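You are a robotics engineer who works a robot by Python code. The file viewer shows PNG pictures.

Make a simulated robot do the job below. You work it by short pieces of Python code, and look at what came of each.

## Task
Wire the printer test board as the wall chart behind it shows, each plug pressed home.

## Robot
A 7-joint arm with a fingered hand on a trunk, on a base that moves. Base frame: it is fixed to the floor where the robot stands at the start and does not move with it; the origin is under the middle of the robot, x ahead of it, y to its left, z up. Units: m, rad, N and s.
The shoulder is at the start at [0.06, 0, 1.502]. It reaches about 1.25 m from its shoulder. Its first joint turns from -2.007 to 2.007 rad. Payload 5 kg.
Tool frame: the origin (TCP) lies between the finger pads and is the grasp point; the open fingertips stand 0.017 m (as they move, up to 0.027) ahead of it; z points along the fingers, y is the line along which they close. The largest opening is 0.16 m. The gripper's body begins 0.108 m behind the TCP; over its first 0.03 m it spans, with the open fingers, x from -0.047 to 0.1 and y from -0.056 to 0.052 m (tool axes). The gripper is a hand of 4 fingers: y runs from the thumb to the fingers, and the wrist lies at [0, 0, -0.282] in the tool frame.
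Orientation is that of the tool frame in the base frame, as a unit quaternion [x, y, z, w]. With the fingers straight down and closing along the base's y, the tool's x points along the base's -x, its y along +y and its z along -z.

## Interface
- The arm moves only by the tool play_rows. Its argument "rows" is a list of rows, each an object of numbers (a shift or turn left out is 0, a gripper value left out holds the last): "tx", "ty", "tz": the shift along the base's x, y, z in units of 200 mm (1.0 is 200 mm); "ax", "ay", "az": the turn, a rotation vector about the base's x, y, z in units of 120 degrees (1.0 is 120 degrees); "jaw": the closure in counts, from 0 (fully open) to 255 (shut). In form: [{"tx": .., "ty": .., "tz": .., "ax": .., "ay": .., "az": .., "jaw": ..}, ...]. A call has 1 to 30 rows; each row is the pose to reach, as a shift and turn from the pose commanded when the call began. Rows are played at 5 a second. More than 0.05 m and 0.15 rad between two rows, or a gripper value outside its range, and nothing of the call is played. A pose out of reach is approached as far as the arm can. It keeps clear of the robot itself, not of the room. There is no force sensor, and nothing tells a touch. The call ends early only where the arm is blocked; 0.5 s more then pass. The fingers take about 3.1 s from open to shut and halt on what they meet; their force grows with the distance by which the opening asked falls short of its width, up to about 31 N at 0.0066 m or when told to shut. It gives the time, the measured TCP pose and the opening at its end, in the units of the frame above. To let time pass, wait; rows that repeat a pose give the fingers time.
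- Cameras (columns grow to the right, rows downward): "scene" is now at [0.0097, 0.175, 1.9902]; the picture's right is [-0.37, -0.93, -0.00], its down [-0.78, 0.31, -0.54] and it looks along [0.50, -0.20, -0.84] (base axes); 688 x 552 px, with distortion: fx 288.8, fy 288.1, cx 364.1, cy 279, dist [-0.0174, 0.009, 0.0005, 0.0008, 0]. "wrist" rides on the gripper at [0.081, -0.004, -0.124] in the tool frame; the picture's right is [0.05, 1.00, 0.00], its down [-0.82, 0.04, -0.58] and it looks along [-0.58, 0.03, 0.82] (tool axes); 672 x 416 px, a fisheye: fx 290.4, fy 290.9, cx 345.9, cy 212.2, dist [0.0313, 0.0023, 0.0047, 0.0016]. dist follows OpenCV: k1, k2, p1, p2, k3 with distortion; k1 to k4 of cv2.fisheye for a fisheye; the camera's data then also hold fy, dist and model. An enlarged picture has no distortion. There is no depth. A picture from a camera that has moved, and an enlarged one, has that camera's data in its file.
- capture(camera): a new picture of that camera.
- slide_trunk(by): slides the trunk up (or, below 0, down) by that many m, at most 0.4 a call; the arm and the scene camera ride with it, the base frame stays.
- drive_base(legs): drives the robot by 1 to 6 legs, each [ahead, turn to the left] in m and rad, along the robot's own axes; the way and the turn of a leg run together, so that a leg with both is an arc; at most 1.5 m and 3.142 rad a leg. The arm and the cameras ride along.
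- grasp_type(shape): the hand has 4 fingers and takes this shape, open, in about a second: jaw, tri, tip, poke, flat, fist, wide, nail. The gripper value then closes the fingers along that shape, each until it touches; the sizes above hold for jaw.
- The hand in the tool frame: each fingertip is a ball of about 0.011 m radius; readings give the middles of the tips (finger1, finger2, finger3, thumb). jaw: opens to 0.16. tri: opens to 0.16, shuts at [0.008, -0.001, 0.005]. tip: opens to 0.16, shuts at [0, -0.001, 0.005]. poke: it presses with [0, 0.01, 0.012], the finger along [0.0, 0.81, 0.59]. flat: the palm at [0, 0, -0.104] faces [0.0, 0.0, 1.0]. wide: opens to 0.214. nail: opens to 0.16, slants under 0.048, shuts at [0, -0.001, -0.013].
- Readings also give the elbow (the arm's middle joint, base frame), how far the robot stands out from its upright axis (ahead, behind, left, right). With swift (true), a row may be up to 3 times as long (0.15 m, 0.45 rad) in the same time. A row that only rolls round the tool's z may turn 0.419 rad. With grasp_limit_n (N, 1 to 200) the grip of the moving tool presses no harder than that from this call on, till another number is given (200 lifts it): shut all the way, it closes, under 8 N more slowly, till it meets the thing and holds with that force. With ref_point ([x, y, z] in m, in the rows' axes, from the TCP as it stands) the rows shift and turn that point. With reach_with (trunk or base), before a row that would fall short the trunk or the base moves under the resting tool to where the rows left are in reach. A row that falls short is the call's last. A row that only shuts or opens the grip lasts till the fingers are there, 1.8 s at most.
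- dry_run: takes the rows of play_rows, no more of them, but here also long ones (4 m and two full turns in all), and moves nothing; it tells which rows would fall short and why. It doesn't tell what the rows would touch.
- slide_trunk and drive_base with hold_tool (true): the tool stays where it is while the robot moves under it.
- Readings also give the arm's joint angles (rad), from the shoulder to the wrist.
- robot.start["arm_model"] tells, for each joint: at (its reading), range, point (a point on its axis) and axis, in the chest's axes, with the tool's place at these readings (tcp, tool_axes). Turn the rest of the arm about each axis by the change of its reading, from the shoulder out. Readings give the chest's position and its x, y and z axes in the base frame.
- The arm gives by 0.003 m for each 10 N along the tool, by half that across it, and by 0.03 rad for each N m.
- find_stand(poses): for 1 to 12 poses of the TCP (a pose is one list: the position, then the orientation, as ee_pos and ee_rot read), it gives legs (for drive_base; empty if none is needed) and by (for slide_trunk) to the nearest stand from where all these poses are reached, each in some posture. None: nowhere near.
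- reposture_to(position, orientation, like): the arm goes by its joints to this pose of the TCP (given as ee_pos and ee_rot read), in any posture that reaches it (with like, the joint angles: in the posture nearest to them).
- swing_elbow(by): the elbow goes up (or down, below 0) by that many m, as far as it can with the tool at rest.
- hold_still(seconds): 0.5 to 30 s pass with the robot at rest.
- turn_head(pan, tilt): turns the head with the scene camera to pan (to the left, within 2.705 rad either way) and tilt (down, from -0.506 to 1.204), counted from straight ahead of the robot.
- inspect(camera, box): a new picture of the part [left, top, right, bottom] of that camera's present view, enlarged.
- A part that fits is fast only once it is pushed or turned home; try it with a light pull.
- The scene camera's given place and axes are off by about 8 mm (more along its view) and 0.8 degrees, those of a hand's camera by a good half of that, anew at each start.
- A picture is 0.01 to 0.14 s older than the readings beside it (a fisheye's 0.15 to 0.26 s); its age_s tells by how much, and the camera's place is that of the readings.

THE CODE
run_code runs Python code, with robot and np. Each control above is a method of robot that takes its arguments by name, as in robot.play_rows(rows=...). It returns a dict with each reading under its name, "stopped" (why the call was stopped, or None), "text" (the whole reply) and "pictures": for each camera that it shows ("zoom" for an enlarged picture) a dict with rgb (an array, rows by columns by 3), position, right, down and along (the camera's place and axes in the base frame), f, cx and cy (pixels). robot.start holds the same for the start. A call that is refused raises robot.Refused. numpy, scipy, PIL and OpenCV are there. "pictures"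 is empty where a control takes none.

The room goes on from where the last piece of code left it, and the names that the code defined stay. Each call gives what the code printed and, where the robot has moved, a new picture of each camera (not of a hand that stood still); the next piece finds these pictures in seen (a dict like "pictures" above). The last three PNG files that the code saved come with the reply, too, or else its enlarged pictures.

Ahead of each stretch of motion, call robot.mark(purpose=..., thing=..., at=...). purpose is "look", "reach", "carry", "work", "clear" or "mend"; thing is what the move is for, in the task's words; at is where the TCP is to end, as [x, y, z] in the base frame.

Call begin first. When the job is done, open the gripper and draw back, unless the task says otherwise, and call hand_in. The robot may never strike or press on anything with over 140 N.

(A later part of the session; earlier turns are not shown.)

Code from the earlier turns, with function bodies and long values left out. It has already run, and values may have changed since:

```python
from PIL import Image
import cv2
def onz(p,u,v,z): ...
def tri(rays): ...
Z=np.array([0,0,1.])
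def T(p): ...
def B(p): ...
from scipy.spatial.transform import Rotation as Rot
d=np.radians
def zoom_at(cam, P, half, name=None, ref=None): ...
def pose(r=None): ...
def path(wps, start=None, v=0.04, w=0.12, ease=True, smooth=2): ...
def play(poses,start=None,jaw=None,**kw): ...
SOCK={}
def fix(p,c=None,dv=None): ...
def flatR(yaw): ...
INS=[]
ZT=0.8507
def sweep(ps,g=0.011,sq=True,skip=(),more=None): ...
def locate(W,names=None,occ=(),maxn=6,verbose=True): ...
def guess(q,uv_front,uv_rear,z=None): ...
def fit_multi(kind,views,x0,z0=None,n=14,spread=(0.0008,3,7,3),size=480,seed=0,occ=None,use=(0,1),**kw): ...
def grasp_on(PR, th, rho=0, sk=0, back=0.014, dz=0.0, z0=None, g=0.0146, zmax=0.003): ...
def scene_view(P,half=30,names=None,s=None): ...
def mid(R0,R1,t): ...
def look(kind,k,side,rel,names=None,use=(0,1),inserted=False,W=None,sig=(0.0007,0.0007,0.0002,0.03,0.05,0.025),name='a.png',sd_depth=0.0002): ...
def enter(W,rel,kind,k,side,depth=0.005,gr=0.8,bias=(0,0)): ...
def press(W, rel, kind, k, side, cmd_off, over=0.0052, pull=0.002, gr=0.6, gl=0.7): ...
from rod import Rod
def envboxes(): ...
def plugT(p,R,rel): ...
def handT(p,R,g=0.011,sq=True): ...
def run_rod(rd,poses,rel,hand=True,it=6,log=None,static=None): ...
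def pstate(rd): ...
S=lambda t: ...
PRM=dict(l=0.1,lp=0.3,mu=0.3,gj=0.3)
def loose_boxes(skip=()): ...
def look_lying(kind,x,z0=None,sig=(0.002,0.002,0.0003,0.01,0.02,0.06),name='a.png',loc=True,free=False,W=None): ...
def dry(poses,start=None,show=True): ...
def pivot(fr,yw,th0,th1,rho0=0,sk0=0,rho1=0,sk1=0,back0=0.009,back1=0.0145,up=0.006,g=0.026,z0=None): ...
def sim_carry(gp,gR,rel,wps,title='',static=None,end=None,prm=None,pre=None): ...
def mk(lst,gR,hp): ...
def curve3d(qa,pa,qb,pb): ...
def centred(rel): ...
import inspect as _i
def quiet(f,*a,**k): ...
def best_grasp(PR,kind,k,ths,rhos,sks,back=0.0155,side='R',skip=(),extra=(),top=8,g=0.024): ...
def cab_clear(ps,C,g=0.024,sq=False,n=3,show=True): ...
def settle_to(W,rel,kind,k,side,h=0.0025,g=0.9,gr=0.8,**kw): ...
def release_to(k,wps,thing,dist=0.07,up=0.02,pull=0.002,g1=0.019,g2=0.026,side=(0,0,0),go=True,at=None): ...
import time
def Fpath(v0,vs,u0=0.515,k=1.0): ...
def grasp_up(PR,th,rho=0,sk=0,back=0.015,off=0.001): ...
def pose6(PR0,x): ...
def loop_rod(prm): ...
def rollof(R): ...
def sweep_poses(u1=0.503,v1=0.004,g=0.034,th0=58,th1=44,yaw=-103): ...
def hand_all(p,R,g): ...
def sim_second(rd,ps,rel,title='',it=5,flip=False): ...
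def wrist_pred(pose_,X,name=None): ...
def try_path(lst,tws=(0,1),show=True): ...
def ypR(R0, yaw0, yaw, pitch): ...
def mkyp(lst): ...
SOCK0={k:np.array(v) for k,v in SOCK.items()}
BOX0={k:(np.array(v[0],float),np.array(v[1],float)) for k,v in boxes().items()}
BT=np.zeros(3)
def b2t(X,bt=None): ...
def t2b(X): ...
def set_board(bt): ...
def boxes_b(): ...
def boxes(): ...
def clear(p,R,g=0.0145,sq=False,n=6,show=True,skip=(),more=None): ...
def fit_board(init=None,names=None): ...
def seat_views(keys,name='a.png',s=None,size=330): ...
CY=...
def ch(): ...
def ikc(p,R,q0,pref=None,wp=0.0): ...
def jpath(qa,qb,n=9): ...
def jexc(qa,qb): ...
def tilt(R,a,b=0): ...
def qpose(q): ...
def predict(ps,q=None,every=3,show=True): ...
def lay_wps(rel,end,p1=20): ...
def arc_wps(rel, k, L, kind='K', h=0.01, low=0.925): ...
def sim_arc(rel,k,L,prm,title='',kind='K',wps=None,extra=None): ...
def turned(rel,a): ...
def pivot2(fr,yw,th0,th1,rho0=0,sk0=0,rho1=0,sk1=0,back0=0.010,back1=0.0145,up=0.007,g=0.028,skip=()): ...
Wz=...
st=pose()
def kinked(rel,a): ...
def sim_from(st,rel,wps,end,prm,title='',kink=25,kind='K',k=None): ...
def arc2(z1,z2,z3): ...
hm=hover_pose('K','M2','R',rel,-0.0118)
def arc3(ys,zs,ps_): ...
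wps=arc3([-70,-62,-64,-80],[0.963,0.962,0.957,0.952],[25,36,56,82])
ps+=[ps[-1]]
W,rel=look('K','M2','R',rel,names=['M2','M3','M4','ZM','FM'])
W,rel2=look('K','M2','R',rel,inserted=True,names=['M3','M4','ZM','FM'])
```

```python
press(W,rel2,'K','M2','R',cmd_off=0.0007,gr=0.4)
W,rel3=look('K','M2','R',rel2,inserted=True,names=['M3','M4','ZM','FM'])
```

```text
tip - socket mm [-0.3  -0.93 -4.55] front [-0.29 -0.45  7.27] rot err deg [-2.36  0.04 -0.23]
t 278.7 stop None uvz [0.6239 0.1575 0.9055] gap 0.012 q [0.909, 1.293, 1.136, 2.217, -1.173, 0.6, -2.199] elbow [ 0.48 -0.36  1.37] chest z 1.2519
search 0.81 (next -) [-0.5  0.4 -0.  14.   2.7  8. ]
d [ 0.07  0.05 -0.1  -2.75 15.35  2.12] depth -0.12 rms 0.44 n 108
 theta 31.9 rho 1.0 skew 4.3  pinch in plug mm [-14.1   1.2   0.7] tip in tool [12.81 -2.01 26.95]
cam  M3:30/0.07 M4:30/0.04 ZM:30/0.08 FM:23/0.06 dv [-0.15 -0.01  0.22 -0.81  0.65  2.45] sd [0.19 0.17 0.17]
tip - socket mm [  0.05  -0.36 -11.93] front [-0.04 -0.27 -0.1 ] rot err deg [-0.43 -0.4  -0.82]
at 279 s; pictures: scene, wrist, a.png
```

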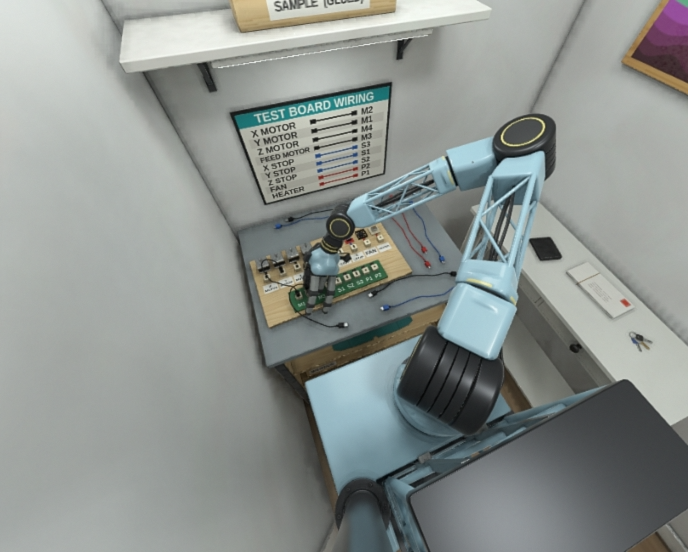

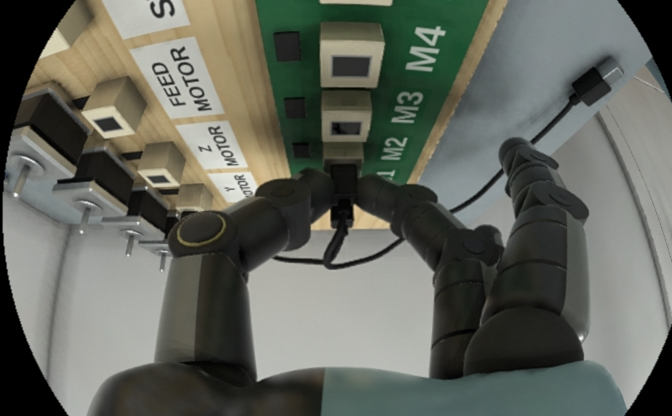

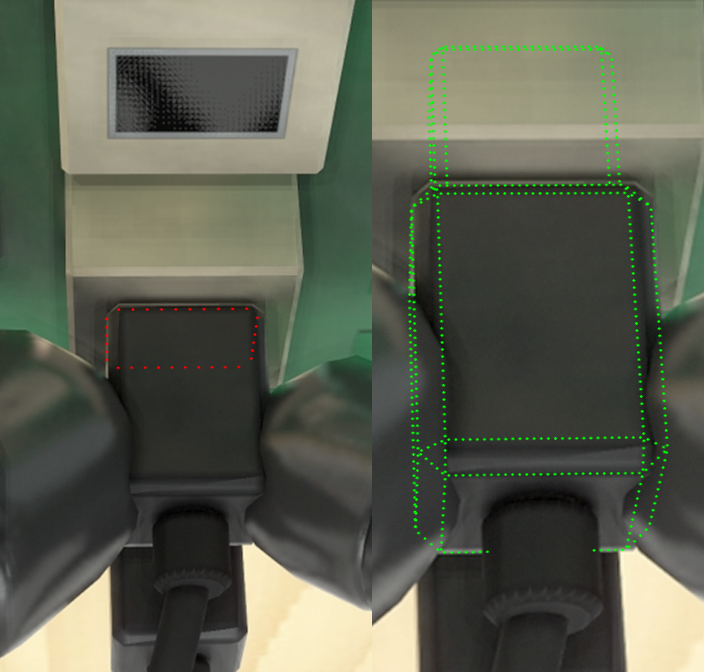

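```python
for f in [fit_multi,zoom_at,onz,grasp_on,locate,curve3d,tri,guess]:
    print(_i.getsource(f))
Wf=fix(W,None,W['dv'])
c0=onz(Wf,(590,78),ZT+0.007);print(T(c0))
Wz=zoom_at('wrist',c0,50,None,W)
S=scene_view(c0,half=16)
Image.fromarray(np.hstack([cv2.resize(Wz['rgb'],(550,550)),cv2.resize(S['rgb'],(550,550))])).save('a.png')
```

```text
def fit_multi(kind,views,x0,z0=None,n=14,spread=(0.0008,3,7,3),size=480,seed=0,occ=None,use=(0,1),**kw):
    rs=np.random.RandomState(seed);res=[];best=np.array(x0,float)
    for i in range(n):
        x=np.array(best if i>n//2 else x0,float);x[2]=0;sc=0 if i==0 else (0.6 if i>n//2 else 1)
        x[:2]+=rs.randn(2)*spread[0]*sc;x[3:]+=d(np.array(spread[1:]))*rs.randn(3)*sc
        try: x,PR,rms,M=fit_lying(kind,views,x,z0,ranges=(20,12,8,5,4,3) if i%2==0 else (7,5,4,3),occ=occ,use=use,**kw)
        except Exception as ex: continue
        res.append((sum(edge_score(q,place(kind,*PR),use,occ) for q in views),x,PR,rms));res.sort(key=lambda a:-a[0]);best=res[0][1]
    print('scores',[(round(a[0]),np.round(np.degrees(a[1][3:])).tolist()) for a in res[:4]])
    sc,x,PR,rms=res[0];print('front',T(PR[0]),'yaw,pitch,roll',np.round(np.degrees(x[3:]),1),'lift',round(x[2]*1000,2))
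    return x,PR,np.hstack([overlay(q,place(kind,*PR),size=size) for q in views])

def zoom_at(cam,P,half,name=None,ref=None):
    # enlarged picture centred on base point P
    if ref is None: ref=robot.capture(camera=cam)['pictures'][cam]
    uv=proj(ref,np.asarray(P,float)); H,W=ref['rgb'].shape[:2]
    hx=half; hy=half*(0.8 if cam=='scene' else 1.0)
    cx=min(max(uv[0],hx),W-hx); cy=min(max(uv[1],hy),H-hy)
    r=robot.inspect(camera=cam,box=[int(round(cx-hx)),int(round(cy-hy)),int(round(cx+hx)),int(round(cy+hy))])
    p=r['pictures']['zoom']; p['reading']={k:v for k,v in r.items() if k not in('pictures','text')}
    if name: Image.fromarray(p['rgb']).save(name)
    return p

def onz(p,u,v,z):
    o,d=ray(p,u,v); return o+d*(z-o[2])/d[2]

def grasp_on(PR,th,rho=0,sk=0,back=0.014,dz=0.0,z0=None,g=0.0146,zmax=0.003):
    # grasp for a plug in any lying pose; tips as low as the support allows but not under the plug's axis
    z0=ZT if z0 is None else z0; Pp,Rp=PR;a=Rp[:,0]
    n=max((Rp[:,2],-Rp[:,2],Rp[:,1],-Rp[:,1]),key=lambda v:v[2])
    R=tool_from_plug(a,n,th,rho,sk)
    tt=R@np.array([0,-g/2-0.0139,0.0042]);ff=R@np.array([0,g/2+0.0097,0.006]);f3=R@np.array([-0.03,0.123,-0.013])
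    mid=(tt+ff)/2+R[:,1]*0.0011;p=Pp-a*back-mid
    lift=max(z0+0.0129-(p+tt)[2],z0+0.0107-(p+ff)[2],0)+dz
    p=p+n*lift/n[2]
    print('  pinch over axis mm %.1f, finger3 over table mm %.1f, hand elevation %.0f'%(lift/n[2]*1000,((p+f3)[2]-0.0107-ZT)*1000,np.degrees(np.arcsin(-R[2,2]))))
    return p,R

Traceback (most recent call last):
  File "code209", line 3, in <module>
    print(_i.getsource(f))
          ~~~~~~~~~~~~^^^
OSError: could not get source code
at 279 s; pictures: none, as the robot has not moved
```

```python
import inspect as _ins
Wf=fix(W,None,W['dv'])
c0=onz(Wf,590,78,ZT+0.007);print(T(c0))
Wz=zoom_at('wrist',c0,50,None,W)
S=scene_view(c0,half=16)
Image.fromarray(np.hstack([cv2.resize(Wz['rgb'],(550,550)),cv2.resize(S['rgb'],(688,550))])).save('a.png')
```

```text
[0.4812 0.0905 0.8577]
scene ['ZM', 'ZS', 'FAN', 'HEAT', 'S2', 'S3', 'P1', 'P2'] [-0.02 -0.01 -0.18  0.16  0.16 -0.04]
at 279 s; pictures: a.png
```

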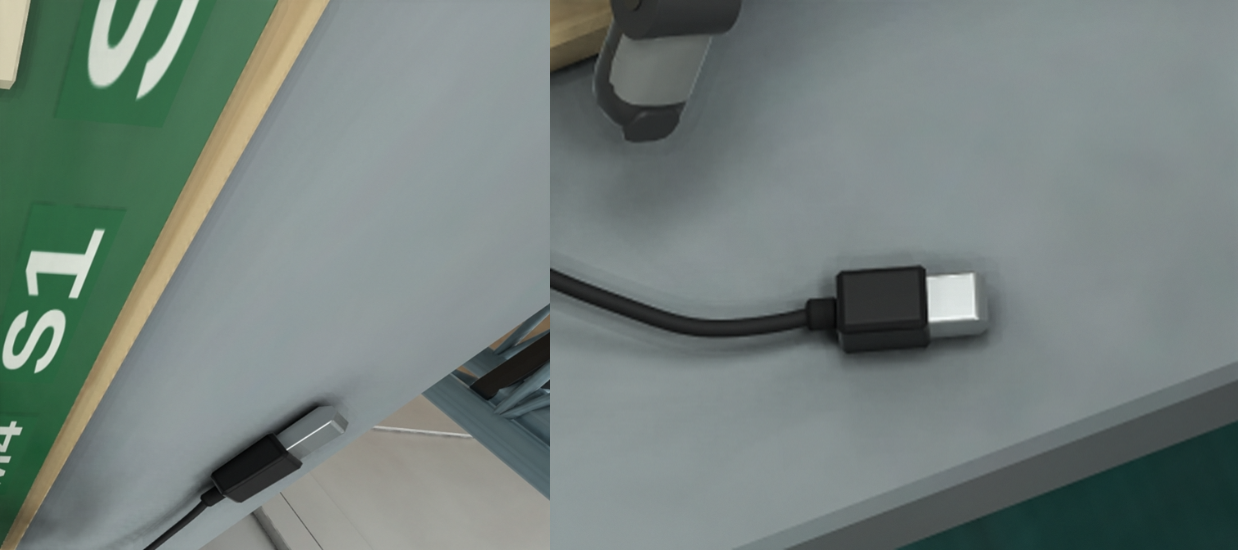

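```python
Wzf=fix(Wz,None,W['dv'])
h,w_=S['rgb'].shape[:2];print(h,w_,Wz['rgb'].shape)
g=guess(S,((927-550)*w_/688,295*h/550),((838-550)*w_/688,298*h/550));print(g,np.degrees(g[1]))
x,PR,im=fit_multi('K',[S,Wzf],[*g[0],0,g[1],0,0])
Image.fromarray(im).save('a.png')
xF,PRF=x,PR
```

```text
548 688 (672, 672, 3)
(array([0.471 , 0.0869]), np.float64(-1.9226228608086728)) -110.15817551970528
scores [(1088, [-108.0, 0.0, -0.0]), (1087, [-108.0, 0.0, 0.0]), (1086, [-108.0, 1.0, 0.0]), (1086, [-108.0, 1.0, -0.0])]
front [0.4715 0.087  0.8578] yaw,pitch,roll [-108.     0.2   -0. ] lift -0.04
at 279 s; pictures: a.png
```

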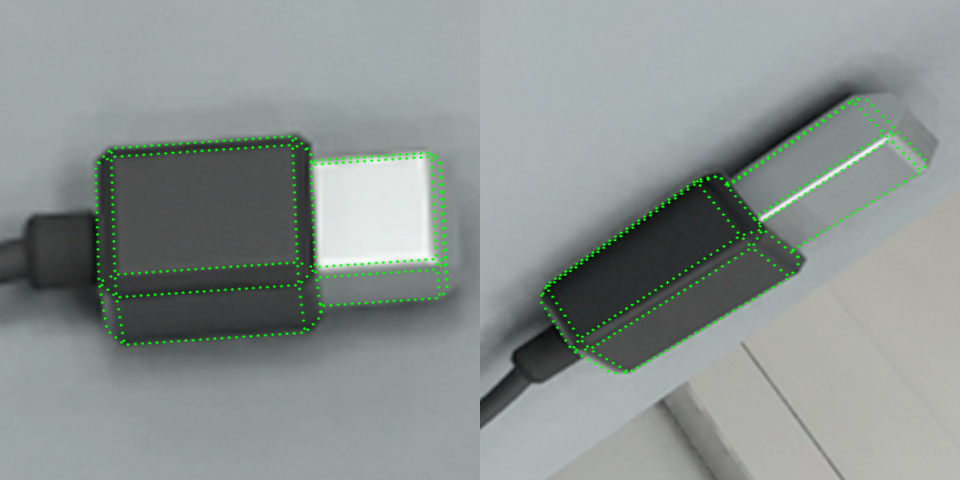

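```python
o=best_grasp(PRF,'K','XM',[31,34,37,40,43,46],[-2,1,3],[-8,-4,0,4,8],back=0.0148,extra=['M2'],top=200) if False else quiet(best_grasp,PRF,'K','XM',[31,34,37,40,43,46,50],[-2,1,3],[-8,-4,0,4,8],back=0.0148,extra=['M2'],top=1)
seen_=set()
for a in o:
    if (a[1],a[3]) in seen_: continue
    seen_.add((a[1],a[3]))
    gp,gR=quiet(grasp_on,PRF,d(a[1]),d(a[2]),d(a[3]),back=0.0148)
    print(a,np.round(T(gp-gR[:,2]*0.282),3))
```

```text
(np.float64(2.0), 43, -2, 0, np.float64(4.9), (6.5, 'wj', 'leftwall'), (2.5, 'thdip', 'motXM'), (2.1, 'thd', 'motXM')) [0.533 0.303 1.059]
(np.float64(1.2), 46, -2, 0, np.float64(4.9), (16.4, 'wj', 'leftwall'), (1.7, 'thpip', 'shaftYM'), (1.7, 'thd', 'motXM')) [0.53  0.293 1.07 ]
(np.float64(0.1), 40, -2, 4, np.float64(4.8), (2.3, 'wj', 'leftwall'), (0.9, 'thdip', 'motXM'), (0.4, 'thd', 'motXM')) [0.551 0.307 1.048]
(np.float64(-0.7), 43, -2, 4, np.float64(4.9), (11.4, 'wj', 'leftwall'), (0.2, 'thdip', 'motXM'), (0.2, 'thd', 'motXM')) [0.547 0.298 1.06 ]
(np.float64(-1.0), 40, 3, 0, np.float64(6.3), (2.0, 'wj', 'leftwall'), (2.7, 'thdip', 'motXM'), (-0.0, 'f1dip', 'plugM1')) [0.552 0.307 1.049]
(np.float64(-1.9), 37, -2, 8, np.float64(4.8), (0.6, 'wj', 'leftwall'), (-0.7, 'thdip', 'motXM'), (-1.2, 'thd', 'motXM')) [0.569 0.308 1.038]
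(np.float64(-2.1), 50, 1, 0, np.float64(5.5), (22.2, 'thpip', 'board'), (-1.1, 'thpip', 'shaftYM'), (1.0, 'thpip', 'shaftYM')) [0.536 0.275 1.084]
(np.float64(-2.4), 46, 1, 4, np.float64(5.5), (19.0, 'thpip', 'board'), (-1.0, 'thdip', 'motXM'), (-0.4, 'thd', 'motXM')) [0.553 0.284 1.071]
(np.float64(-2.6), 40, -2, 8, np.float64(4.8), (8.9, 'wj', 'leftwall'), (-1.4, 'thdip', 'motXM'), (-1.4, 'thd', 'motXM')) [0.565 0.3   1.049]
(np.float64(-2.8), 43, -2, -4, np.float64(4.9), (3.0, 'wj', 'leftwall'), (-1.9, 'f1tip', 'board'), (3.1, 'thtip', 'motXM')) [0.519 0.306 1.059]
(np.float64(-3.7), 37, 3, 4, np.float64(6.3), (-1.3, 'wj', 'leftwall'), (1.1, 'thdip', 'motXM'), (0.4, 'thd', 'motXM')) [0.569 0.31  1.037]
(np.float64(-3.9), 46, -2, -4, np.float64(4.9), (13.2, 'wj', 'leftwall'), (-3.0, 'f1tip', 'board'), (3.1, 'thtip', 'motXM')) [0.516 0.296 1.07 ]
(np.float64(-4.3), 43, -2, 8, np.float64(4.9), (12.0, 'f3m', 'table'), (-3.0, 'thpip', 'shaftYM'), (-1.6, 'thd', 'motXM')) [0.56  0.291 1.061]
(np.float64(-4.6), 40, 3, -4, np.float64(6.3), (-2.2, 'wj', 'leftwall'), (-0.6, 'f1tip', 'board'), (-0.0, 'f1dip', 'plugM1')) [0.537 0.311 1.05 ]
(np.float64(-5.3), 34, 3, 8, np.float64(6.4), (-2.4, 'wj', 'leftwall'), (-0.5, 'thdip', 'motXM'), (-1.3, 'thd', 'motXM')) [0.587 0.311 1.025]
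(np.float64(-5.4), 50, -2, -4, np.float64(5.0), (23.5, 'f3pip', 'table'), (-4.4, 'f1tip', 'board'), (3.1, 'thtip', 'motXM')) [0.512 0.281 1.083]
(np.float64(-6.0), 50, 1, 4, np.float64(5.5), (21.8, 'thpip', 'board'), (-4.6, 'thpip', 'shaftYM'), (-2.8, 'thpip', 'shaftYM')) [0.547 0.27  1.084]
(np.float64(-6.2), 46, 3, 8, np.float64(6.2), (17.0, 'thpip', 'board'), (-3.5, 'thdip', 'motXM'), (-2.6, 'thdip', 'motXM')) [0.572 0.275 1.071]
(np.float64(-9.1), 40, 1, -8, np.float64(5.6), (-6.5, 'wj', 'leftwall'), (-7.2, 'f1tip', 'board'), (1.1, 'f1dip', 'M1')) [0.516 0.315 1.05 ]
(np.float64(-9.1), 37, 3, 0, np.float64(6.3), (-7.1, 'wj', 'leftwall'), (3.0, 'thd', 'motXM'), (0.6, 'f1dip', 'plugM1')) [0.554 0.316 1.037]
(np.float64(-9.7), 50, 3, 8, np.float64(6.2), (19.9, 'thpip', 'board'), (-7.0, 'thpip', 'shaftYM'), (-5.7, 'thpip', 'shaftYM')) [0.566 0.261 1.085]
(np.float64(-9.8), 43, -2, -8, np.float64(4.9), (0.9, 'wj', 'leftwall'), (-8.5, 'f1tip', 'board'), (3.1, 'f1tip', 'board')) [0.505 0.308 1.06 ]
(np.float64(-10.9), 46, -2, -8, np.float64(4.9), (11.3, 'wj', 'leftwall'), (-9.6, 'f1tip', 'board'), (1.3, 'f1tip', 'board')) [0.502 0.298 1.07 ]
(np.float64(-12.2), 34, 3, 4, np.float64(6.4), (-9.7, 'wj', 'leftwall'), (1.7, 'thd', 'motXM'), (0.6, 'thd', 'motXM')) [0.572 0.319 1.025]
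(np.float64(-12.4), 50, -2, -8, np.float64(5.0), (25.4, 'f3pip', 'table'), (-11.0, 'f1tip', 'board'), (-1.1, 'f1tip', 'board')) [0.499 0.283 1.084]
(np.float64(-12.9), 31, 3, 8, np.float64(6.4), (-10.0, 'wj', 'leftwall'), (0.2, 'thdip', 'motXM'), (-1.0, 'thd', 'motXM')) [0.59  0.319 1.013]
(np.float64(-13.9), 37, 3, -4, np.float64(6.3), (-11.5, 'wj', 'leftwall'), (0.6, 'f1tip', 'board'), (0.2, 'f1dip', 'plugM1')) [0.539 0.32  1.038]
(np.float64(-17.1), 37, 3, -8, np.float64(6.3), (-14.3, 'wj', 'leftwall'), (-5.9, 'f1tip', 'board'), (-1.0, 'f1dip', 'M1')) [0.523 0.323 1.04 ]
(np.float64(-17.8), 34, 3, 0, np.float64(6.4), (-15.7, 'wj', 'leftwall'), (3.3, 'thd', 'motXM'), (1.7, 'f1dip', 'plugM1')) [0.556 0.325 1.025]
(np.float64(-20.0), 31, 3, 4, np.float64(6.4), (-17.5, 'wj', 'leftwall'), (1.9, 'thd', 'motXM'), (0.9, 'thd', 'motXM')) [0.574 0.327 1.012]
(np.float64(-22.6), 34, 3, -4, np.float64(6.3), (-20.2, 'wj', 'leftwall'), (1.9, 'f1tip', 'board'), (0.5, 'f1dip', 'plugM1')) [0.54  0.329 1.026]
(np.float64(-25.7), 31, 3, 0, np.float64(6.4), (-23.6, 'wj', 'leftwall'), (3.5, 'thd', 'motXM'), (2.4, 'thtip', 'motXM')) [0.558 0.333 1.013]
(np.float64(-26.0), 34, 3, -8, np.float64(6.3), (-23.2, 'wj', 'leftwall'), (-4.6, 'f1tip', 'board'), (0.5, 'f1dip', 'plugM1')) [0.524 0.332 1.028]
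(np.float64(-30.7), 31, 3, -4, np.float64(6.4), (-28.2, 'wj', 'leftwall'), (3.3, 'f1tip', 'board'), (0.9, 'f1dip', 'plugM1')) [0.542 0.337 1.014]
(np.float64(-34.3), 31, 3, -8, np.float64(6.4), (-31.4, 'wj', 'leftwall'), (-3.3, 'f1tip', 'board'), (0.9, 'f1dip', 'plugM1')) [0.525 0.34  1.015]
at 279 s; pictures: none, as the robot has not moved
```

```python
o=best_grasp(PRF,'K','XM',[43,44,45,46],[-3,-2,-1,0,1],[-2,-1,0,1],back=0.0148,extra=['M2'],top=8)
S=scene_view(B([0.58,0.17,0.92]),half=48)
Image.fromarray(S['rgb']).save('a.png')
Wz2=zoom_at('wrist',B([0.56,0.19,0.92]),130,None,W);Image.fromarray(Wz2['rgb']).save('b.png')
```

```text
(np.float64(2.4), 43, -2, -1, np.float64(4.9), (5.5, 'wj', 'leftwall'), (3.0, 'thdip', 'motXM'), (2.5, 'thd', 'motXM'))
(np.float64(2.3), 43, -1, -1, np.float64(4.9), (6.5, 'wj', 'leftwall'), (2.8, 'thdip', 'motXM'), (2.5, 'thd', 'motXM'))
(np.float64(2.1), 44, -1, -1, np.float64(4.9), (9.8, 'wj', 'leftwall'), (2.6, 'thdip', 'motXM'), (2.4, 'thd', 'motXM'))
(np.float64(2.1), 44, -2, -1, np.float64(4.9), (8.7, 'wj', 'leftwall'), (2.7, 'f1tip', 'board'), (2.4, 'thd', 'motXM'))
(np.float64(2.1), 43, -3, -1, np.float64(5.2), (4.4, 'wj', 'leftwall'), (3.1, 'f1tip', 'board'), (2.6, 'thtip', 'motXM'))
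(np.float64(2.0), 43, 0, -1, np.float64(5.2), (7.6, 'wj', 'leftwall'), (2.7, 'thdip', 'motXM'), (2.4, 'thd', 'motXM'))
(np.float64(2.0), 43, -2, 0, np.float64(4.9), (6.5, 'wj', 'leftwall'), (2.5, 'thdip', 'motXM'), (2.1, 'thd', 'motXM'))
(np.float64(1.9), 45, -1, -1, np.float64(4.8), (13.2, 'wj', 'leftwall'), (2.3, 'thdip', 'motXM'), (2.3, 'thd', 'motXM'))
scene ['ZM', 'ZS', 'FAN', 'HEAT', 'S2', 'S3', 'P1', 'P2'] [-0.01 -0.01 -0.18  0.16  0.16 -0.04]
at 279 s; pictures: a.png, b.png
```

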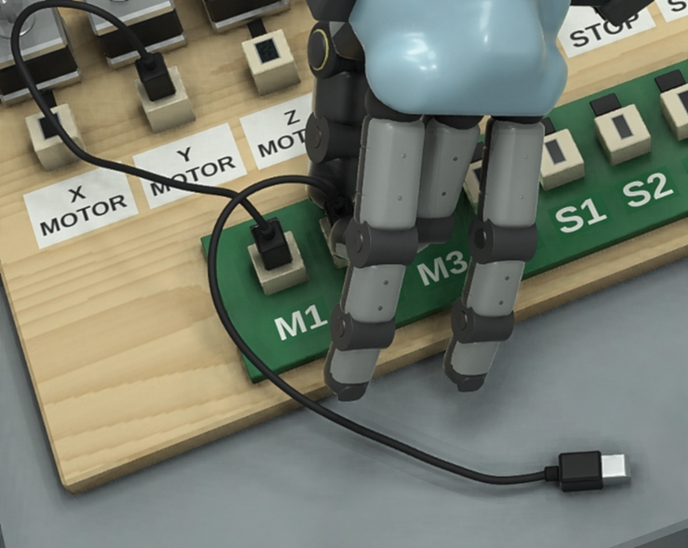

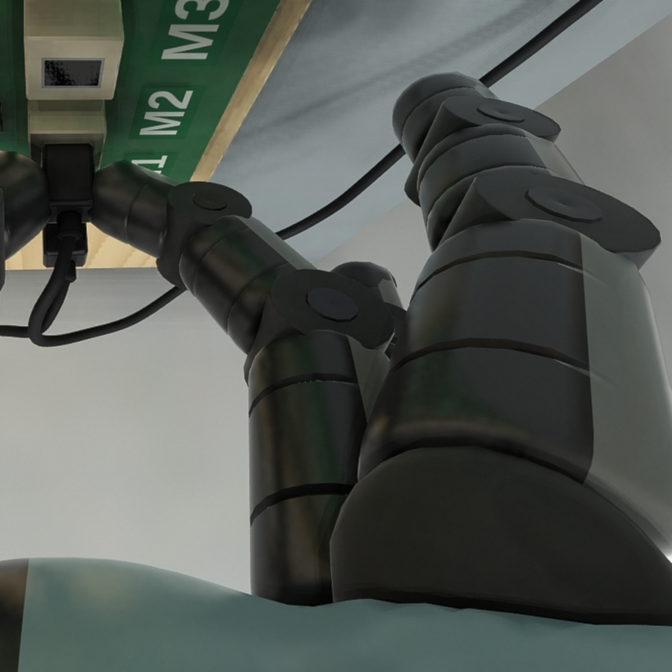

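```python
pa=np.array([(333,197),(312,181),(283,181),(245,195),(222,225),(212,265),(222,315),(255,365),(310,405),(370,437),(430,465),(490,480),(545,475)],float)
Wz2f=fix(Wz2,None,W['dv'])
pb=np.array([(66,270),(50,300),(36,325),(42,340),(80,335),(120,324),(150,310),(180,290),(230,262),(280,236),(330,210),(370,178),(402,148),(445,112),(485,80),(540,42),(598,0)],float)
C0=curve3d(S,pa,Wz2f,pb);print(np.round(C0,3))
```

```text
[[0.611 0.163 0.938 0.04 ]
 [0.628 0.169 0.929 0.037]
 [0.628 0.182 0.938 0.072]
 [0.632 0.2   0.93  0.08 ]
 [0.621 0.214 0.93  0.014]
 [0.619 0.225 0.902 0.023]
 [0.584 0.227 0.915 0.162]
 [0.561 0.22  0.903 0.089]
 [0.536 0.203 0.894 0.267]
 [0.516 0.182 0.884 0.27 ]
 [0.498 0.161 0.87  0.107]
 [0.484 0.137 0.862 0.294]
 [0.48  0.116 0.862 4.239]]
at 279 s; pictures: none, as the robot has not moved
```

```python
C0=np.array([[0.623,0.161,0.915],[0.625,0.168,0.932],[0.628,0.182,0.938],[0.628,0.2,0.934],[0.618,0.216,0.928],[0.603,0.226,0.921],[0.584,0.227,0.915],[0.561,0.22,0.903],[0.536,0.203,0.894],[0.516,0.182,0.884],[0.498,0.161,0.87],[0.484,0.137,0.862],[0.48,0.116,0.859]])
gp,gR=grasp_on(PRF,d(44.5),d(-1),d(-1),back=0.0148)
hov=(gp+Z*0.022,gR)
p0,R0=pose()
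m1=(B([0.56,0.09,1.0]),mid(R0,gR,0.45));m2=(gp+Z*0.07+B([0.005,0,0]),mid(R0,gR,0.92))
ps=release_to('M2',[m1,m2,hov],'X MOTOR lead free plug',dist=0.06,up=0.015,go=False)
predict(ps);cab_clear(ps[3:]+[(gp,gR)],C0);cab_clear(ps[3:],np.array(CY));clear(gp,gR,0.024)
print([np.round(T(p-R[:,2]*0.282),3).tolist() for p,R in ps[-6:]])
```

```text
pinch over axis mm 4.8, finger3 over table mm -9.5, hand elevation 45
Traceback (most recent call last):
  File "code115", line 7, in release_to
    INS.append(k);sweep(ps[3:],g2,False,more=loose_boxes());arm_check(ps);ok=dry(ps,st);print(len(ps),'rows',ok)
                  ~~~~~^^^^^^^^^^^^^^^^^^^^^^^^^^^^^^^^^^^^
  File "code43", line 9, in sweep
    o=[(clear(p,R,g,sq,show=False,skip=skip,more=more)[0],i) for i,(p,R) in enumerate(ps)]; print('  min clearance',sorted(o)[:3])
        ~~~~~^^^^^^^^^^^^^^^^^^^^^^^^^^^^^^^^^^^^^^^^^
  File "code162", line 20, in clear
    nm,c,rad=hand_spheres(g,sq);X=T(p+c@R.T);Xb=t2b(X);out=[];fx={k:BOX0[k] for k in FIXED};fx.update(more or {});grp={}
                                                ~~~^^^
  File "code162", line 5, in t2b
    def t2b(X): return (np.asarray(X,float)-C0-[BT[0],BT[1],0])@Rot.from_rotvec([0,0,BT[2]]).as_matrix()+C0
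                        ~~~~~~~~~~~~~~~~~~~^~~
ValueError: operands could not be broadcast together with shapes (71,3) (13,3)
at 279 s; pictures: none, as the robot has not moved
```

```python
CK0=C0.copy()
if INS[-1]=='M2': INS.pop()
Rz=Rot.from_rotvec([0,0,BT[2]]).as_matrix()
sol=[np.linalg.solve((np.eye(3)-Rz)[:2,:2],(SOCK[k]-Rz@SOCK0[k]-[BT[0],BT[1],0])[:2]) for k in ('XM','HEAT','M1','P2')];print(sol)
C0=np.r_[np.mean(sol,0),0];print(C0,t2b(SOCK['XM'])-SOCK0['XM'],INS)
ps=release_to('M2',[m1,m2,hov],'X MOTOR lead free plug',dist=0.06,up=0.015,go=False)
predict(ps);cab_clear(ps[3:]+[(gp,gR)],CK0);cab_clear(ps[3:],np.array(CY));clear(gp,gR,0.024)
print([np.round(T(p-R[:,2]*0.282),3).tolist() for p,R in ps[-6:]])
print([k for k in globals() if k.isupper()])
```

```text
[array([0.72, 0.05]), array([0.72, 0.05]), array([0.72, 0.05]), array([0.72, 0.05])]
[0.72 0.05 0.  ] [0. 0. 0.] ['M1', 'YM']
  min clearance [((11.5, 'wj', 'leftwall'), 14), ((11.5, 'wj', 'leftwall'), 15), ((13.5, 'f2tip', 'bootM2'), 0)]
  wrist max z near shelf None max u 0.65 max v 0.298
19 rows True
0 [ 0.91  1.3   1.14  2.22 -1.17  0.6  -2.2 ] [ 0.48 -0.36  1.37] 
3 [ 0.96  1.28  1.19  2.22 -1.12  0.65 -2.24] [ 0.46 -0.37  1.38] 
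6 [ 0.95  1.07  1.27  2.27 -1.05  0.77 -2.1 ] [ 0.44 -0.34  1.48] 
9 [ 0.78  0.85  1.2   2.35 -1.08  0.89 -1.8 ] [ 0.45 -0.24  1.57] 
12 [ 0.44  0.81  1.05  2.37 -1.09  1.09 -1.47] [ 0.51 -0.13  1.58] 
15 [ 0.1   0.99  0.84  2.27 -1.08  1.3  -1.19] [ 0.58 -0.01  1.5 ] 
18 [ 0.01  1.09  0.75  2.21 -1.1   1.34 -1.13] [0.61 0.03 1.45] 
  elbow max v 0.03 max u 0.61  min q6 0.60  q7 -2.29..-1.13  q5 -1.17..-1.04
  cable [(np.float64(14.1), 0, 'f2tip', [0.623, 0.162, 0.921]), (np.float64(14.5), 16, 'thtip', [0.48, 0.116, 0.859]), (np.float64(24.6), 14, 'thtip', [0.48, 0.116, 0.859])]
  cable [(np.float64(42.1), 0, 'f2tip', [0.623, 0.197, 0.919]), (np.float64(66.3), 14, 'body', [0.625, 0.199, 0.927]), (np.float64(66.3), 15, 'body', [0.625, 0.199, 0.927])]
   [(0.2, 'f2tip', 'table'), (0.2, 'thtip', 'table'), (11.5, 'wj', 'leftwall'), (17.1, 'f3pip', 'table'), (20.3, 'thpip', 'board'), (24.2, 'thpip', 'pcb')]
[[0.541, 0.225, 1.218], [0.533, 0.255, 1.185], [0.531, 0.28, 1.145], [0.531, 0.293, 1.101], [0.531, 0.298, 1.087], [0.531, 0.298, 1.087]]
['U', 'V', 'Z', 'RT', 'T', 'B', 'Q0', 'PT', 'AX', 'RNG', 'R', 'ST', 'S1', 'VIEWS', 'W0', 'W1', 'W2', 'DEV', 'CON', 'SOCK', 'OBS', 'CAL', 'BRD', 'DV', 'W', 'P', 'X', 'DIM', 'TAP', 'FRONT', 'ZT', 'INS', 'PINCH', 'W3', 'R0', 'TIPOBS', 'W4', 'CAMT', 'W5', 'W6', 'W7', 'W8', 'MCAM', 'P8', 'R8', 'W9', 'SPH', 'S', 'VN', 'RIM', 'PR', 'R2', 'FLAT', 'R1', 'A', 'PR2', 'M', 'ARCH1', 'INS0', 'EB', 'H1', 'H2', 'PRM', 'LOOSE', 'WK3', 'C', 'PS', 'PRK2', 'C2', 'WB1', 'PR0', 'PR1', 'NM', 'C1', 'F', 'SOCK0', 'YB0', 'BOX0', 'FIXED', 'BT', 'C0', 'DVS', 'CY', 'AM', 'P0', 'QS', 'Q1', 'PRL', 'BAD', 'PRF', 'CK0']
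at 279 s; pictures: scene, wrist
```

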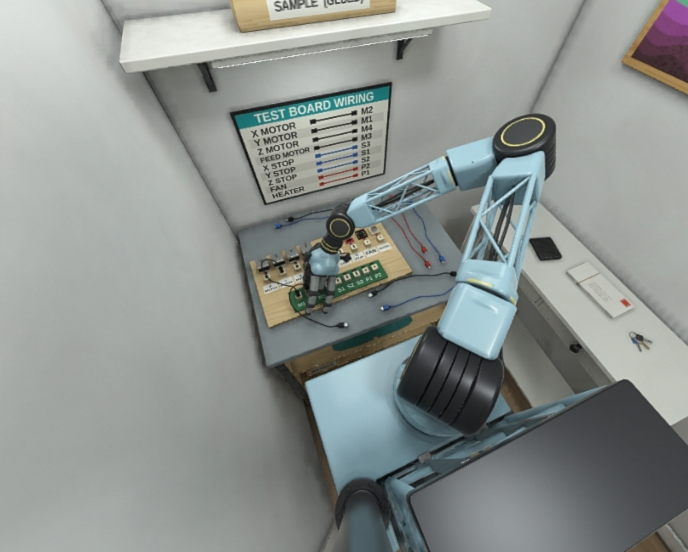

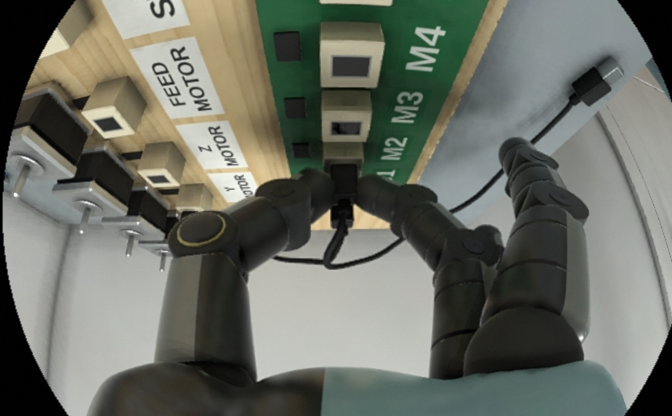

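```python
release_to('M2',[m1,m2,hov],'X MOTOR lead free plug',dist=0.06,up=0.015,at=gp)
W,x2,PR=look_lying('K',xF,loc=False)
```

```text
min clearance [((11.5, 'wj', 'leftwall'), 14), ((11.5, 'wj', 'leftwall'), 15), ((13.5, 'f2tip', 'bootM2'), 0)]
  wrist max z near shelf None max u 0.65 max v 0.298
19 rows True
t 280.2 stop None uvz [0.6297 0.1281 0.97  ] gap 0.0253 q [1.019, 1.251, 1.272, 2.229, -1.04, 0.717, -2.288] elbow [ 0.44 -0.38  1.4 ] chest z 1.252
 err mm [1.2 0.8 0.2] rot [-0.0039 -0.0018 -0.0003]
t 283.4 stop None uvz [0.4748 0.107  0.8861] gap 0.024 q [0.007, 1.096, 0.752, 2.21, -1.105, 1.337, -1.121] elbow [0.61 0.03 1.45] chest z 1.2506
 err mm [-1.3  2.1 -2.1] rot [-0.001   0.0006  0.0035]
search 0.66 (next 0.66) [-1.9 -1.7 -0.1 -4.9 19.1  9.3]
search 0.68 (next -) [-0.   0.  -0.2 -6.1  5.5  0.8]
plug front [0.4738 0.0883 0.8574] yaw,pitch,roll [-107.4    1.6   -0.6] lift mm -0.4
at 283 s; pictures: scene, wrist, a.png
```

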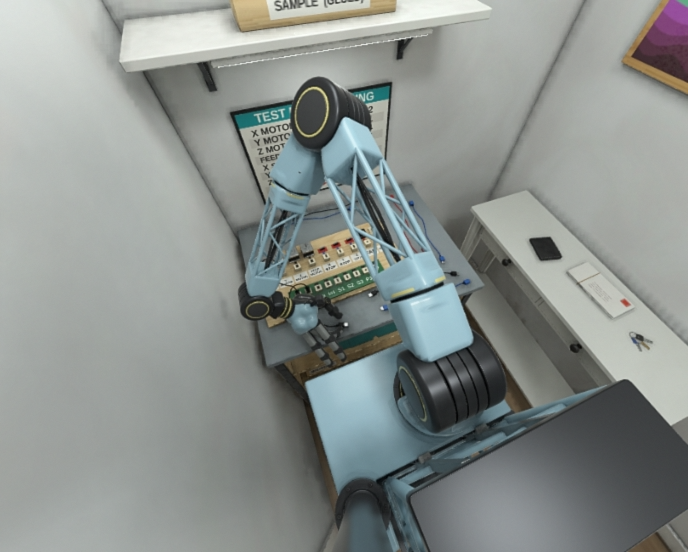

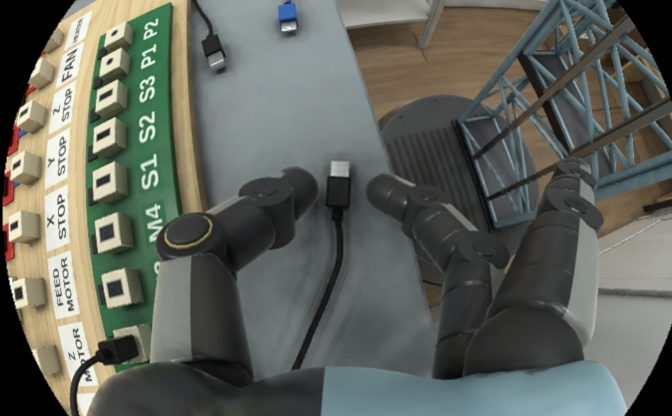

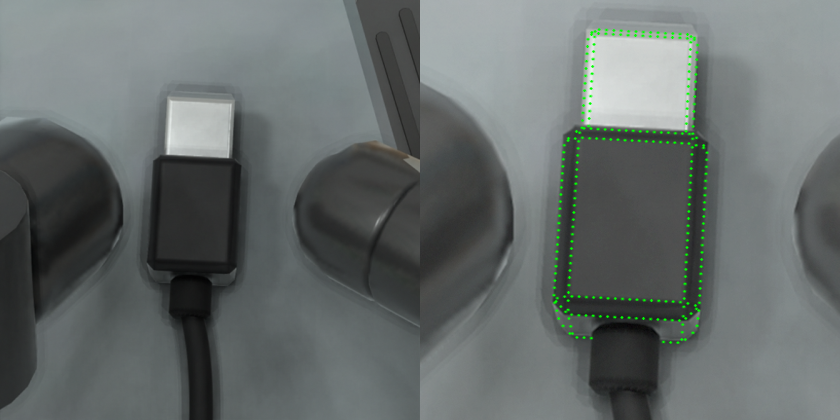

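```python
W,x2,PR=look_lying('K',x2,loc=True)
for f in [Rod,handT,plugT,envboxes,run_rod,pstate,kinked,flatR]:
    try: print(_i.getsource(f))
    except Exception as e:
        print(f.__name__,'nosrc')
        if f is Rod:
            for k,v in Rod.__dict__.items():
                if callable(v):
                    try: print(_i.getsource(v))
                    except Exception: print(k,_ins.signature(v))
print(PRM);print(BOX0)
```

```text
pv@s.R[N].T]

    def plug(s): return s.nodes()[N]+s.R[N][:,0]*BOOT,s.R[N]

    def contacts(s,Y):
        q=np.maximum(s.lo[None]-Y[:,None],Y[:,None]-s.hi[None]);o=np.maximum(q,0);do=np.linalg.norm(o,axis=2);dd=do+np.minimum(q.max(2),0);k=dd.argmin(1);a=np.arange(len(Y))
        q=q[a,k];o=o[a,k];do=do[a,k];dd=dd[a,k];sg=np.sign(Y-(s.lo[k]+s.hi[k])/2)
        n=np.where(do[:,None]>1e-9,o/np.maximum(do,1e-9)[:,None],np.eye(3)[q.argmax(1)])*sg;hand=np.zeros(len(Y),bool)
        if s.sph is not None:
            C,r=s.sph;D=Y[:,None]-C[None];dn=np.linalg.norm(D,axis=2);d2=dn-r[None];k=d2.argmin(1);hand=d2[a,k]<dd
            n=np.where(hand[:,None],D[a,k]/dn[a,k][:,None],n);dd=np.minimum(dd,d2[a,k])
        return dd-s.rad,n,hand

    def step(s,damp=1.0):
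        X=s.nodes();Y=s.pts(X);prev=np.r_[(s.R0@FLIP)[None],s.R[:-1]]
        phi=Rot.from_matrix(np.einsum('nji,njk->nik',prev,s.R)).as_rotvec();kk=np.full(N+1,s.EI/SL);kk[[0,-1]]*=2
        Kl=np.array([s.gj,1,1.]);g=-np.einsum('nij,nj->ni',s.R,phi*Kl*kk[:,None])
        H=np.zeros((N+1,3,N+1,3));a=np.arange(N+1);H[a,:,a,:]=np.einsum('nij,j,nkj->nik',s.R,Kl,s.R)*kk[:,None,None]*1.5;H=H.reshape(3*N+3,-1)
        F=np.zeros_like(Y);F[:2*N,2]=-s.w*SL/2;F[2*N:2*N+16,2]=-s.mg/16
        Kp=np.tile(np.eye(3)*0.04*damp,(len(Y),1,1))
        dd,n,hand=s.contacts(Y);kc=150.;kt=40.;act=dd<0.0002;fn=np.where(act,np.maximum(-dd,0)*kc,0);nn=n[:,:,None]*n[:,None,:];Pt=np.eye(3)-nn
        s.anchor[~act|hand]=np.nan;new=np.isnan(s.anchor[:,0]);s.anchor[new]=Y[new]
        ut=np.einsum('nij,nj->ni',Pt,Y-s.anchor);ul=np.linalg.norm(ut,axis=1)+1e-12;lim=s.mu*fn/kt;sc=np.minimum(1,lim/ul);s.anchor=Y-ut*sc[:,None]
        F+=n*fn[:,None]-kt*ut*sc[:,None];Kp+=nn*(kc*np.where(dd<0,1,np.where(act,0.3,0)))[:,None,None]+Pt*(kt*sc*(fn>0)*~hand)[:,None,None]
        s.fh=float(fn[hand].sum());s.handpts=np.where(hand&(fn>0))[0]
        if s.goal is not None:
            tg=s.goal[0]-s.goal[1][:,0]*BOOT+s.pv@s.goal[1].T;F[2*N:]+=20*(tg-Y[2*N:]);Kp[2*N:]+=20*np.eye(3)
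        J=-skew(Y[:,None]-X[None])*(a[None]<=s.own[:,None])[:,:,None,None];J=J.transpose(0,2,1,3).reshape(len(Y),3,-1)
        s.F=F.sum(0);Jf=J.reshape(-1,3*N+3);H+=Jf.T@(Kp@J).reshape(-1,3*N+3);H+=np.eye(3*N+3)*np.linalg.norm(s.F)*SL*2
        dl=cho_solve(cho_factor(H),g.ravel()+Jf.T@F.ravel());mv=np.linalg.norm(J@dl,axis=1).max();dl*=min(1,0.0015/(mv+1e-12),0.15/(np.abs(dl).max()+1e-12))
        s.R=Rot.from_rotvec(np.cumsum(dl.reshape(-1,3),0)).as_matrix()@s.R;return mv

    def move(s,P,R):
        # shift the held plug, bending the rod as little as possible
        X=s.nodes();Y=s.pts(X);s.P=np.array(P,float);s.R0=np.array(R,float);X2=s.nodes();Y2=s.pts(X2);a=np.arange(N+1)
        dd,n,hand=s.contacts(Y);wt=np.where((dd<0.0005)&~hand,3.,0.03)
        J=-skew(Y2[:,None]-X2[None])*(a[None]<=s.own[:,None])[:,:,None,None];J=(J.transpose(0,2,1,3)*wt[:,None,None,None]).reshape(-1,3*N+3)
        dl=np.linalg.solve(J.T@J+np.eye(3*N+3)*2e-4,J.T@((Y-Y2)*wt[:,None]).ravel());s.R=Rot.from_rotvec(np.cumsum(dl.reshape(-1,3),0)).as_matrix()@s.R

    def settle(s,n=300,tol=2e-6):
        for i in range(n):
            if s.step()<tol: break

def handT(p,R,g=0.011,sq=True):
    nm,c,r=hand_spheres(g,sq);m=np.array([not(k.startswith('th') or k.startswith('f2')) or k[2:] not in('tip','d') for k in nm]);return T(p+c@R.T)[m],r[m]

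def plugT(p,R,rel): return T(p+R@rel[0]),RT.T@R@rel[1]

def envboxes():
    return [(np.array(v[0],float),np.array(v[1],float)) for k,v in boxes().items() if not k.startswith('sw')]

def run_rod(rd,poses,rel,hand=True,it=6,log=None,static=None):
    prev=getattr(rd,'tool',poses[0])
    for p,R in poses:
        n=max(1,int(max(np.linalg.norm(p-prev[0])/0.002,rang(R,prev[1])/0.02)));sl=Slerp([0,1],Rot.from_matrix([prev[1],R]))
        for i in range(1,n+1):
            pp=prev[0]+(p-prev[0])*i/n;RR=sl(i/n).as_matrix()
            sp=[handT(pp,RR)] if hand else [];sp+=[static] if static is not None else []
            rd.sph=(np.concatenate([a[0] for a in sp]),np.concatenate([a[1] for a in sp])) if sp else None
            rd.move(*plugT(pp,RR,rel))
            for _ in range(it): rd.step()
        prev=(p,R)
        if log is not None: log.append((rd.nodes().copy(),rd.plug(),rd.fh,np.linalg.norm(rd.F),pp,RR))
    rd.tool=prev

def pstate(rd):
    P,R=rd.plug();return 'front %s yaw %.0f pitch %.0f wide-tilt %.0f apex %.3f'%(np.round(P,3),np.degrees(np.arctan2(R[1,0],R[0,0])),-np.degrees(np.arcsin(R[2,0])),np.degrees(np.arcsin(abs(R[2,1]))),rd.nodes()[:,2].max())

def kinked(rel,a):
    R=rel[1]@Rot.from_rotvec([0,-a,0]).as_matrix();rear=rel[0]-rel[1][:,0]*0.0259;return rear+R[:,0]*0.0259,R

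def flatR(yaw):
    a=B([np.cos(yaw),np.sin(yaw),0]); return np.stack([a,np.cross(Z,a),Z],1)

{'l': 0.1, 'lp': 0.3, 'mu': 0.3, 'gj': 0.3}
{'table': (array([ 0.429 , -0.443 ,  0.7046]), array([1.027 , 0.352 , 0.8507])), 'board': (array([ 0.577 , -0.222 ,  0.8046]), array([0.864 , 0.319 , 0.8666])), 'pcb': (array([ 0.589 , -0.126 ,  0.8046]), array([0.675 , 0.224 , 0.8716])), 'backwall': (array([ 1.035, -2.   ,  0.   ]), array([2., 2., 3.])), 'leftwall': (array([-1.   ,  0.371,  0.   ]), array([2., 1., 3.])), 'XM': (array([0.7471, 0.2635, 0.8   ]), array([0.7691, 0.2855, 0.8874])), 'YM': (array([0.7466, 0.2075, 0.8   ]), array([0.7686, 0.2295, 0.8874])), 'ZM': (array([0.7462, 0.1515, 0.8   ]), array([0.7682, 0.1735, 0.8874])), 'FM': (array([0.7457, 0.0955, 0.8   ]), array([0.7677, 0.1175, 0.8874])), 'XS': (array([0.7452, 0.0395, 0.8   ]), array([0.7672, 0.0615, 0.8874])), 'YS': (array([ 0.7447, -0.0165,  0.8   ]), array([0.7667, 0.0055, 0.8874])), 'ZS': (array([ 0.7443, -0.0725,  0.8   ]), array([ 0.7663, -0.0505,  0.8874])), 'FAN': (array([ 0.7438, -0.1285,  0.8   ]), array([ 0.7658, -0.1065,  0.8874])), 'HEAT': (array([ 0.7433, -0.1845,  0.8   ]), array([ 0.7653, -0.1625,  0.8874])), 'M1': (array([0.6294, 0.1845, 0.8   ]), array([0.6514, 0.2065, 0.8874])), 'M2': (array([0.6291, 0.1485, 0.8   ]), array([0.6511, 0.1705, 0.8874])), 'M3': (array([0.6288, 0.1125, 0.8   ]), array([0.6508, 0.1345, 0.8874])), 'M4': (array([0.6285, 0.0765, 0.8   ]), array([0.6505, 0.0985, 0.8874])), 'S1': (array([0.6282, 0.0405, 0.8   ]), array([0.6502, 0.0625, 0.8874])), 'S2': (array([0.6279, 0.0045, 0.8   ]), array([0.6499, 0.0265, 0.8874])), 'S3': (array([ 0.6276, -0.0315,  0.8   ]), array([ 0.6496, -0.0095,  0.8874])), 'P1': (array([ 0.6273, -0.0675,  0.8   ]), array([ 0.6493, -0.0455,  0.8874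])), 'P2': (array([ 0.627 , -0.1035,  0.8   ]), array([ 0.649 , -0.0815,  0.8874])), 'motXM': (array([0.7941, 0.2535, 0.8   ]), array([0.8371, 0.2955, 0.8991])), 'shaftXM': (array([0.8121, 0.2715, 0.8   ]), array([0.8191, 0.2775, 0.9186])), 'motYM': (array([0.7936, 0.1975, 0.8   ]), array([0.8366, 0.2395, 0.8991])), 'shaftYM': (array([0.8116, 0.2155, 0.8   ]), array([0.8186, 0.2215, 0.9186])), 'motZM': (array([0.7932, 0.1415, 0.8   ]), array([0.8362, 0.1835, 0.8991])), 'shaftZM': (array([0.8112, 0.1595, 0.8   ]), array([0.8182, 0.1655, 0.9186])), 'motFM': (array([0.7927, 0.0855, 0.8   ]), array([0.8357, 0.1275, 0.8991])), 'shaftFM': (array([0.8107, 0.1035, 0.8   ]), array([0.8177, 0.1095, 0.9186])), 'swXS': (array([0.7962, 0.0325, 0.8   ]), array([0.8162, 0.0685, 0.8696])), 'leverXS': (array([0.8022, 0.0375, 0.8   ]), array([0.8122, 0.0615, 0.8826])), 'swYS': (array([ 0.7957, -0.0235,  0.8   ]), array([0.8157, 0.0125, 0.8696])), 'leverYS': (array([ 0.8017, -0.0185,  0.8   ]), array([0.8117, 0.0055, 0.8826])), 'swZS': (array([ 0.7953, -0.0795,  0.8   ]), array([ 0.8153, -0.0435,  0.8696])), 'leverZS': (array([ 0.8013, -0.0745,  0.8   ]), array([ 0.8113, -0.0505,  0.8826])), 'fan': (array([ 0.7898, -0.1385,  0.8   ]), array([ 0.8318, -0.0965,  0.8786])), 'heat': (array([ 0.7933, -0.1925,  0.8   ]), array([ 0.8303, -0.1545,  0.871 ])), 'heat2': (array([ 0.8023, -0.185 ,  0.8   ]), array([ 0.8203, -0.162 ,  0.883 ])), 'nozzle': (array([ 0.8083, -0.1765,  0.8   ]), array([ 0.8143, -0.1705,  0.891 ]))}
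at 283 s; pictures: a.png
```

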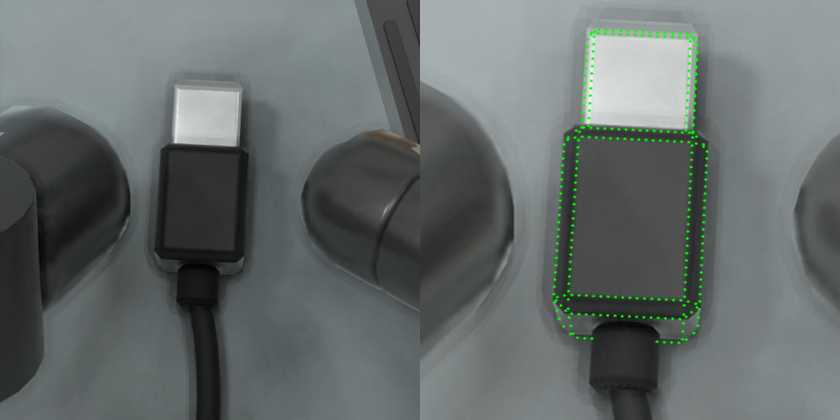

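```python
print(x2,T(PR[0]),W.get('dv'))
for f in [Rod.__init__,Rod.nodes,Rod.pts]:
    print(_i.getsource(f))
print(N,SL,BOOT,FLIP)
S=scene_view(B([0.68,0.22,0.93]),half=42)
Image.fromarray(S['rgb']).save('a.png')
```

```text
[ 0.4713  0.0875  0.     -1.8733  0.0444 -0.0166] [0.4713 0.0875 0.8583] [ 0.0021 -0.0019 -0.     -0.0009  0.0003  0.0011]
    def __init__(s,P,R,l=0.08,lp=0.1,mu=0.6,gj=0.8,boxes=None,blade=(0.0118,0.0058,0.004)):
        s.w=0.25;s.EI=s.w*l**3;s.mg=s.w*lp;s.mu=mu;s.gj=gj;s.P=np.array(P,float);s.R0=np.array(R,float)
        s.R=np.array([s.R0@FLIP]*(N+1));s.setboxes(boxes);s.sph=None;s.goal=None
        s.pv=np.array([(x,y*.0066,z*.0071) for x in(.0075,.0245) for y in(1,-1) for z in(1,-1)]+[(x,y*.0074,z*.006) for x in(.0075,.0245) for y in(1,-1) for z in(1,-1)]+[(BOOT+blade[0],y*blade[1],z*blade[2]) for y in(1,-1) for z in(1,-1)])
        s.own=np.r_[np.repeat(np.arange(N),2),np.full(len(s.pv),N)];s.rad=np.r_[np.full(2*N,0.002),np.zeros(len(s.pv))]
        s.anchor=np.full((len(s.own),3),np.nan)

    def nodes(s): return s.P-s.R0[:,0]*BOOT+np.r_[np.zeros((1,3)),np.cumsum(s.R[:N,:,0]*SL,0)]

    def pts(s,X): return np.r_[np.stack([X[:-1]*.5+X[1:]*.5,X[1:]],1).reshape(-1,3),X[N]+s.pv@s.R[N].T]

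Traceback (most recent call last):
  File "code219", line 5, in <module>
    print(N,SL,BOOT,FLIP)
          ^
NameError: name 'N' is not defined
at 283 s; pictures: none, as the robot has not moved
```

```python
cl=_ins.getclosurevars(Rod.step);print({k:(v if np.ndim(v)<3 and not callable(v) else '.') for k,v in {**cl.nonlocals,**cl.globals}.items()},cl.unbound)
cl2=_ins.getclosurevars(Rod.__init__);print({k:v for k,v in {**cl2.nonlocals,**cl2.globals}.items() if k!='np'})
S2=scene_view(B([0.68,0.22,0.93]),half=42)
Image.fromarray(S2['rgb']).save('a.png')
import time;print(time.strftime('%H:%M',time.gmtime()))
```

```text
Traceback (most recent call last):
  File "code220", line 2, in <module>
    cl=_ins.getclosurevars(Rod.step);print({k:(v if np.ndim(v)<3 and not callable(v) else '.') for k,v in {**cl.nonlocals,**cl.globals}.items()},cl.unbound)
                                                    ^^^^^^^^^^^^
TypeError: '<' not supported between instances of 'numpy._ArrayFunctionDispatcher' and 'int'
at 283 s; pictures: none, as the robot has not moved
```

```python
cl=_ins.getclosurevars(Rod.step);print(list(cl.nonlocals),list(cl.globals),cl.unbound)
print([k for k in Rod.step.__globals__ if k in('N','SL','BOOT','FLIP','skew','cho_solve')],Rod.step.__globals__ is globals())
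S2=scene_view(B([0.68,0.22,0.93]),half=42)
Image.fromarray(S2['rgb']).save('a.png')
import time
```

```text
[] ['Rot', 'FLIP', 'np', 'N', 'cho_solve', 'cho_factor', 'skew', 'BOOT', 'SL'] {'tile', 'R', 'abs', 'from_rotvec', 'nan', 'einsum', 'goal', 'T', 'as_rotvec', 'gj', 'F', 'maximum', 'mu', 'R0', 'own', 'w', 'as_matrix', 'pv', 'arange', 'zeros', 'minimum', 'linalg', 'ravel', 'r_', 'nodes', 'eye', 'contacts', 'cumsum', 'EI', 'reshape', 'array', 'sum', 'pts', 'norm', 'isnan', 'from_matrix', 'zeros_like', 'mg', 'anchor', 'max', 'transpose', 'full', 'where'}
['cho_solve', 'N', 'SL', 'BOOT', 'FLIP', 'skew'] False
scene ['ZM', 'FM', 'XS', 'YS', 'ZS', 'FAN', 'M3', 'M4', 'S1', 'S2', 'S3'] [ 0.04 -0.05  0.17  0.06  0.06  0.19]
at 283 s; pictures: a.png
```

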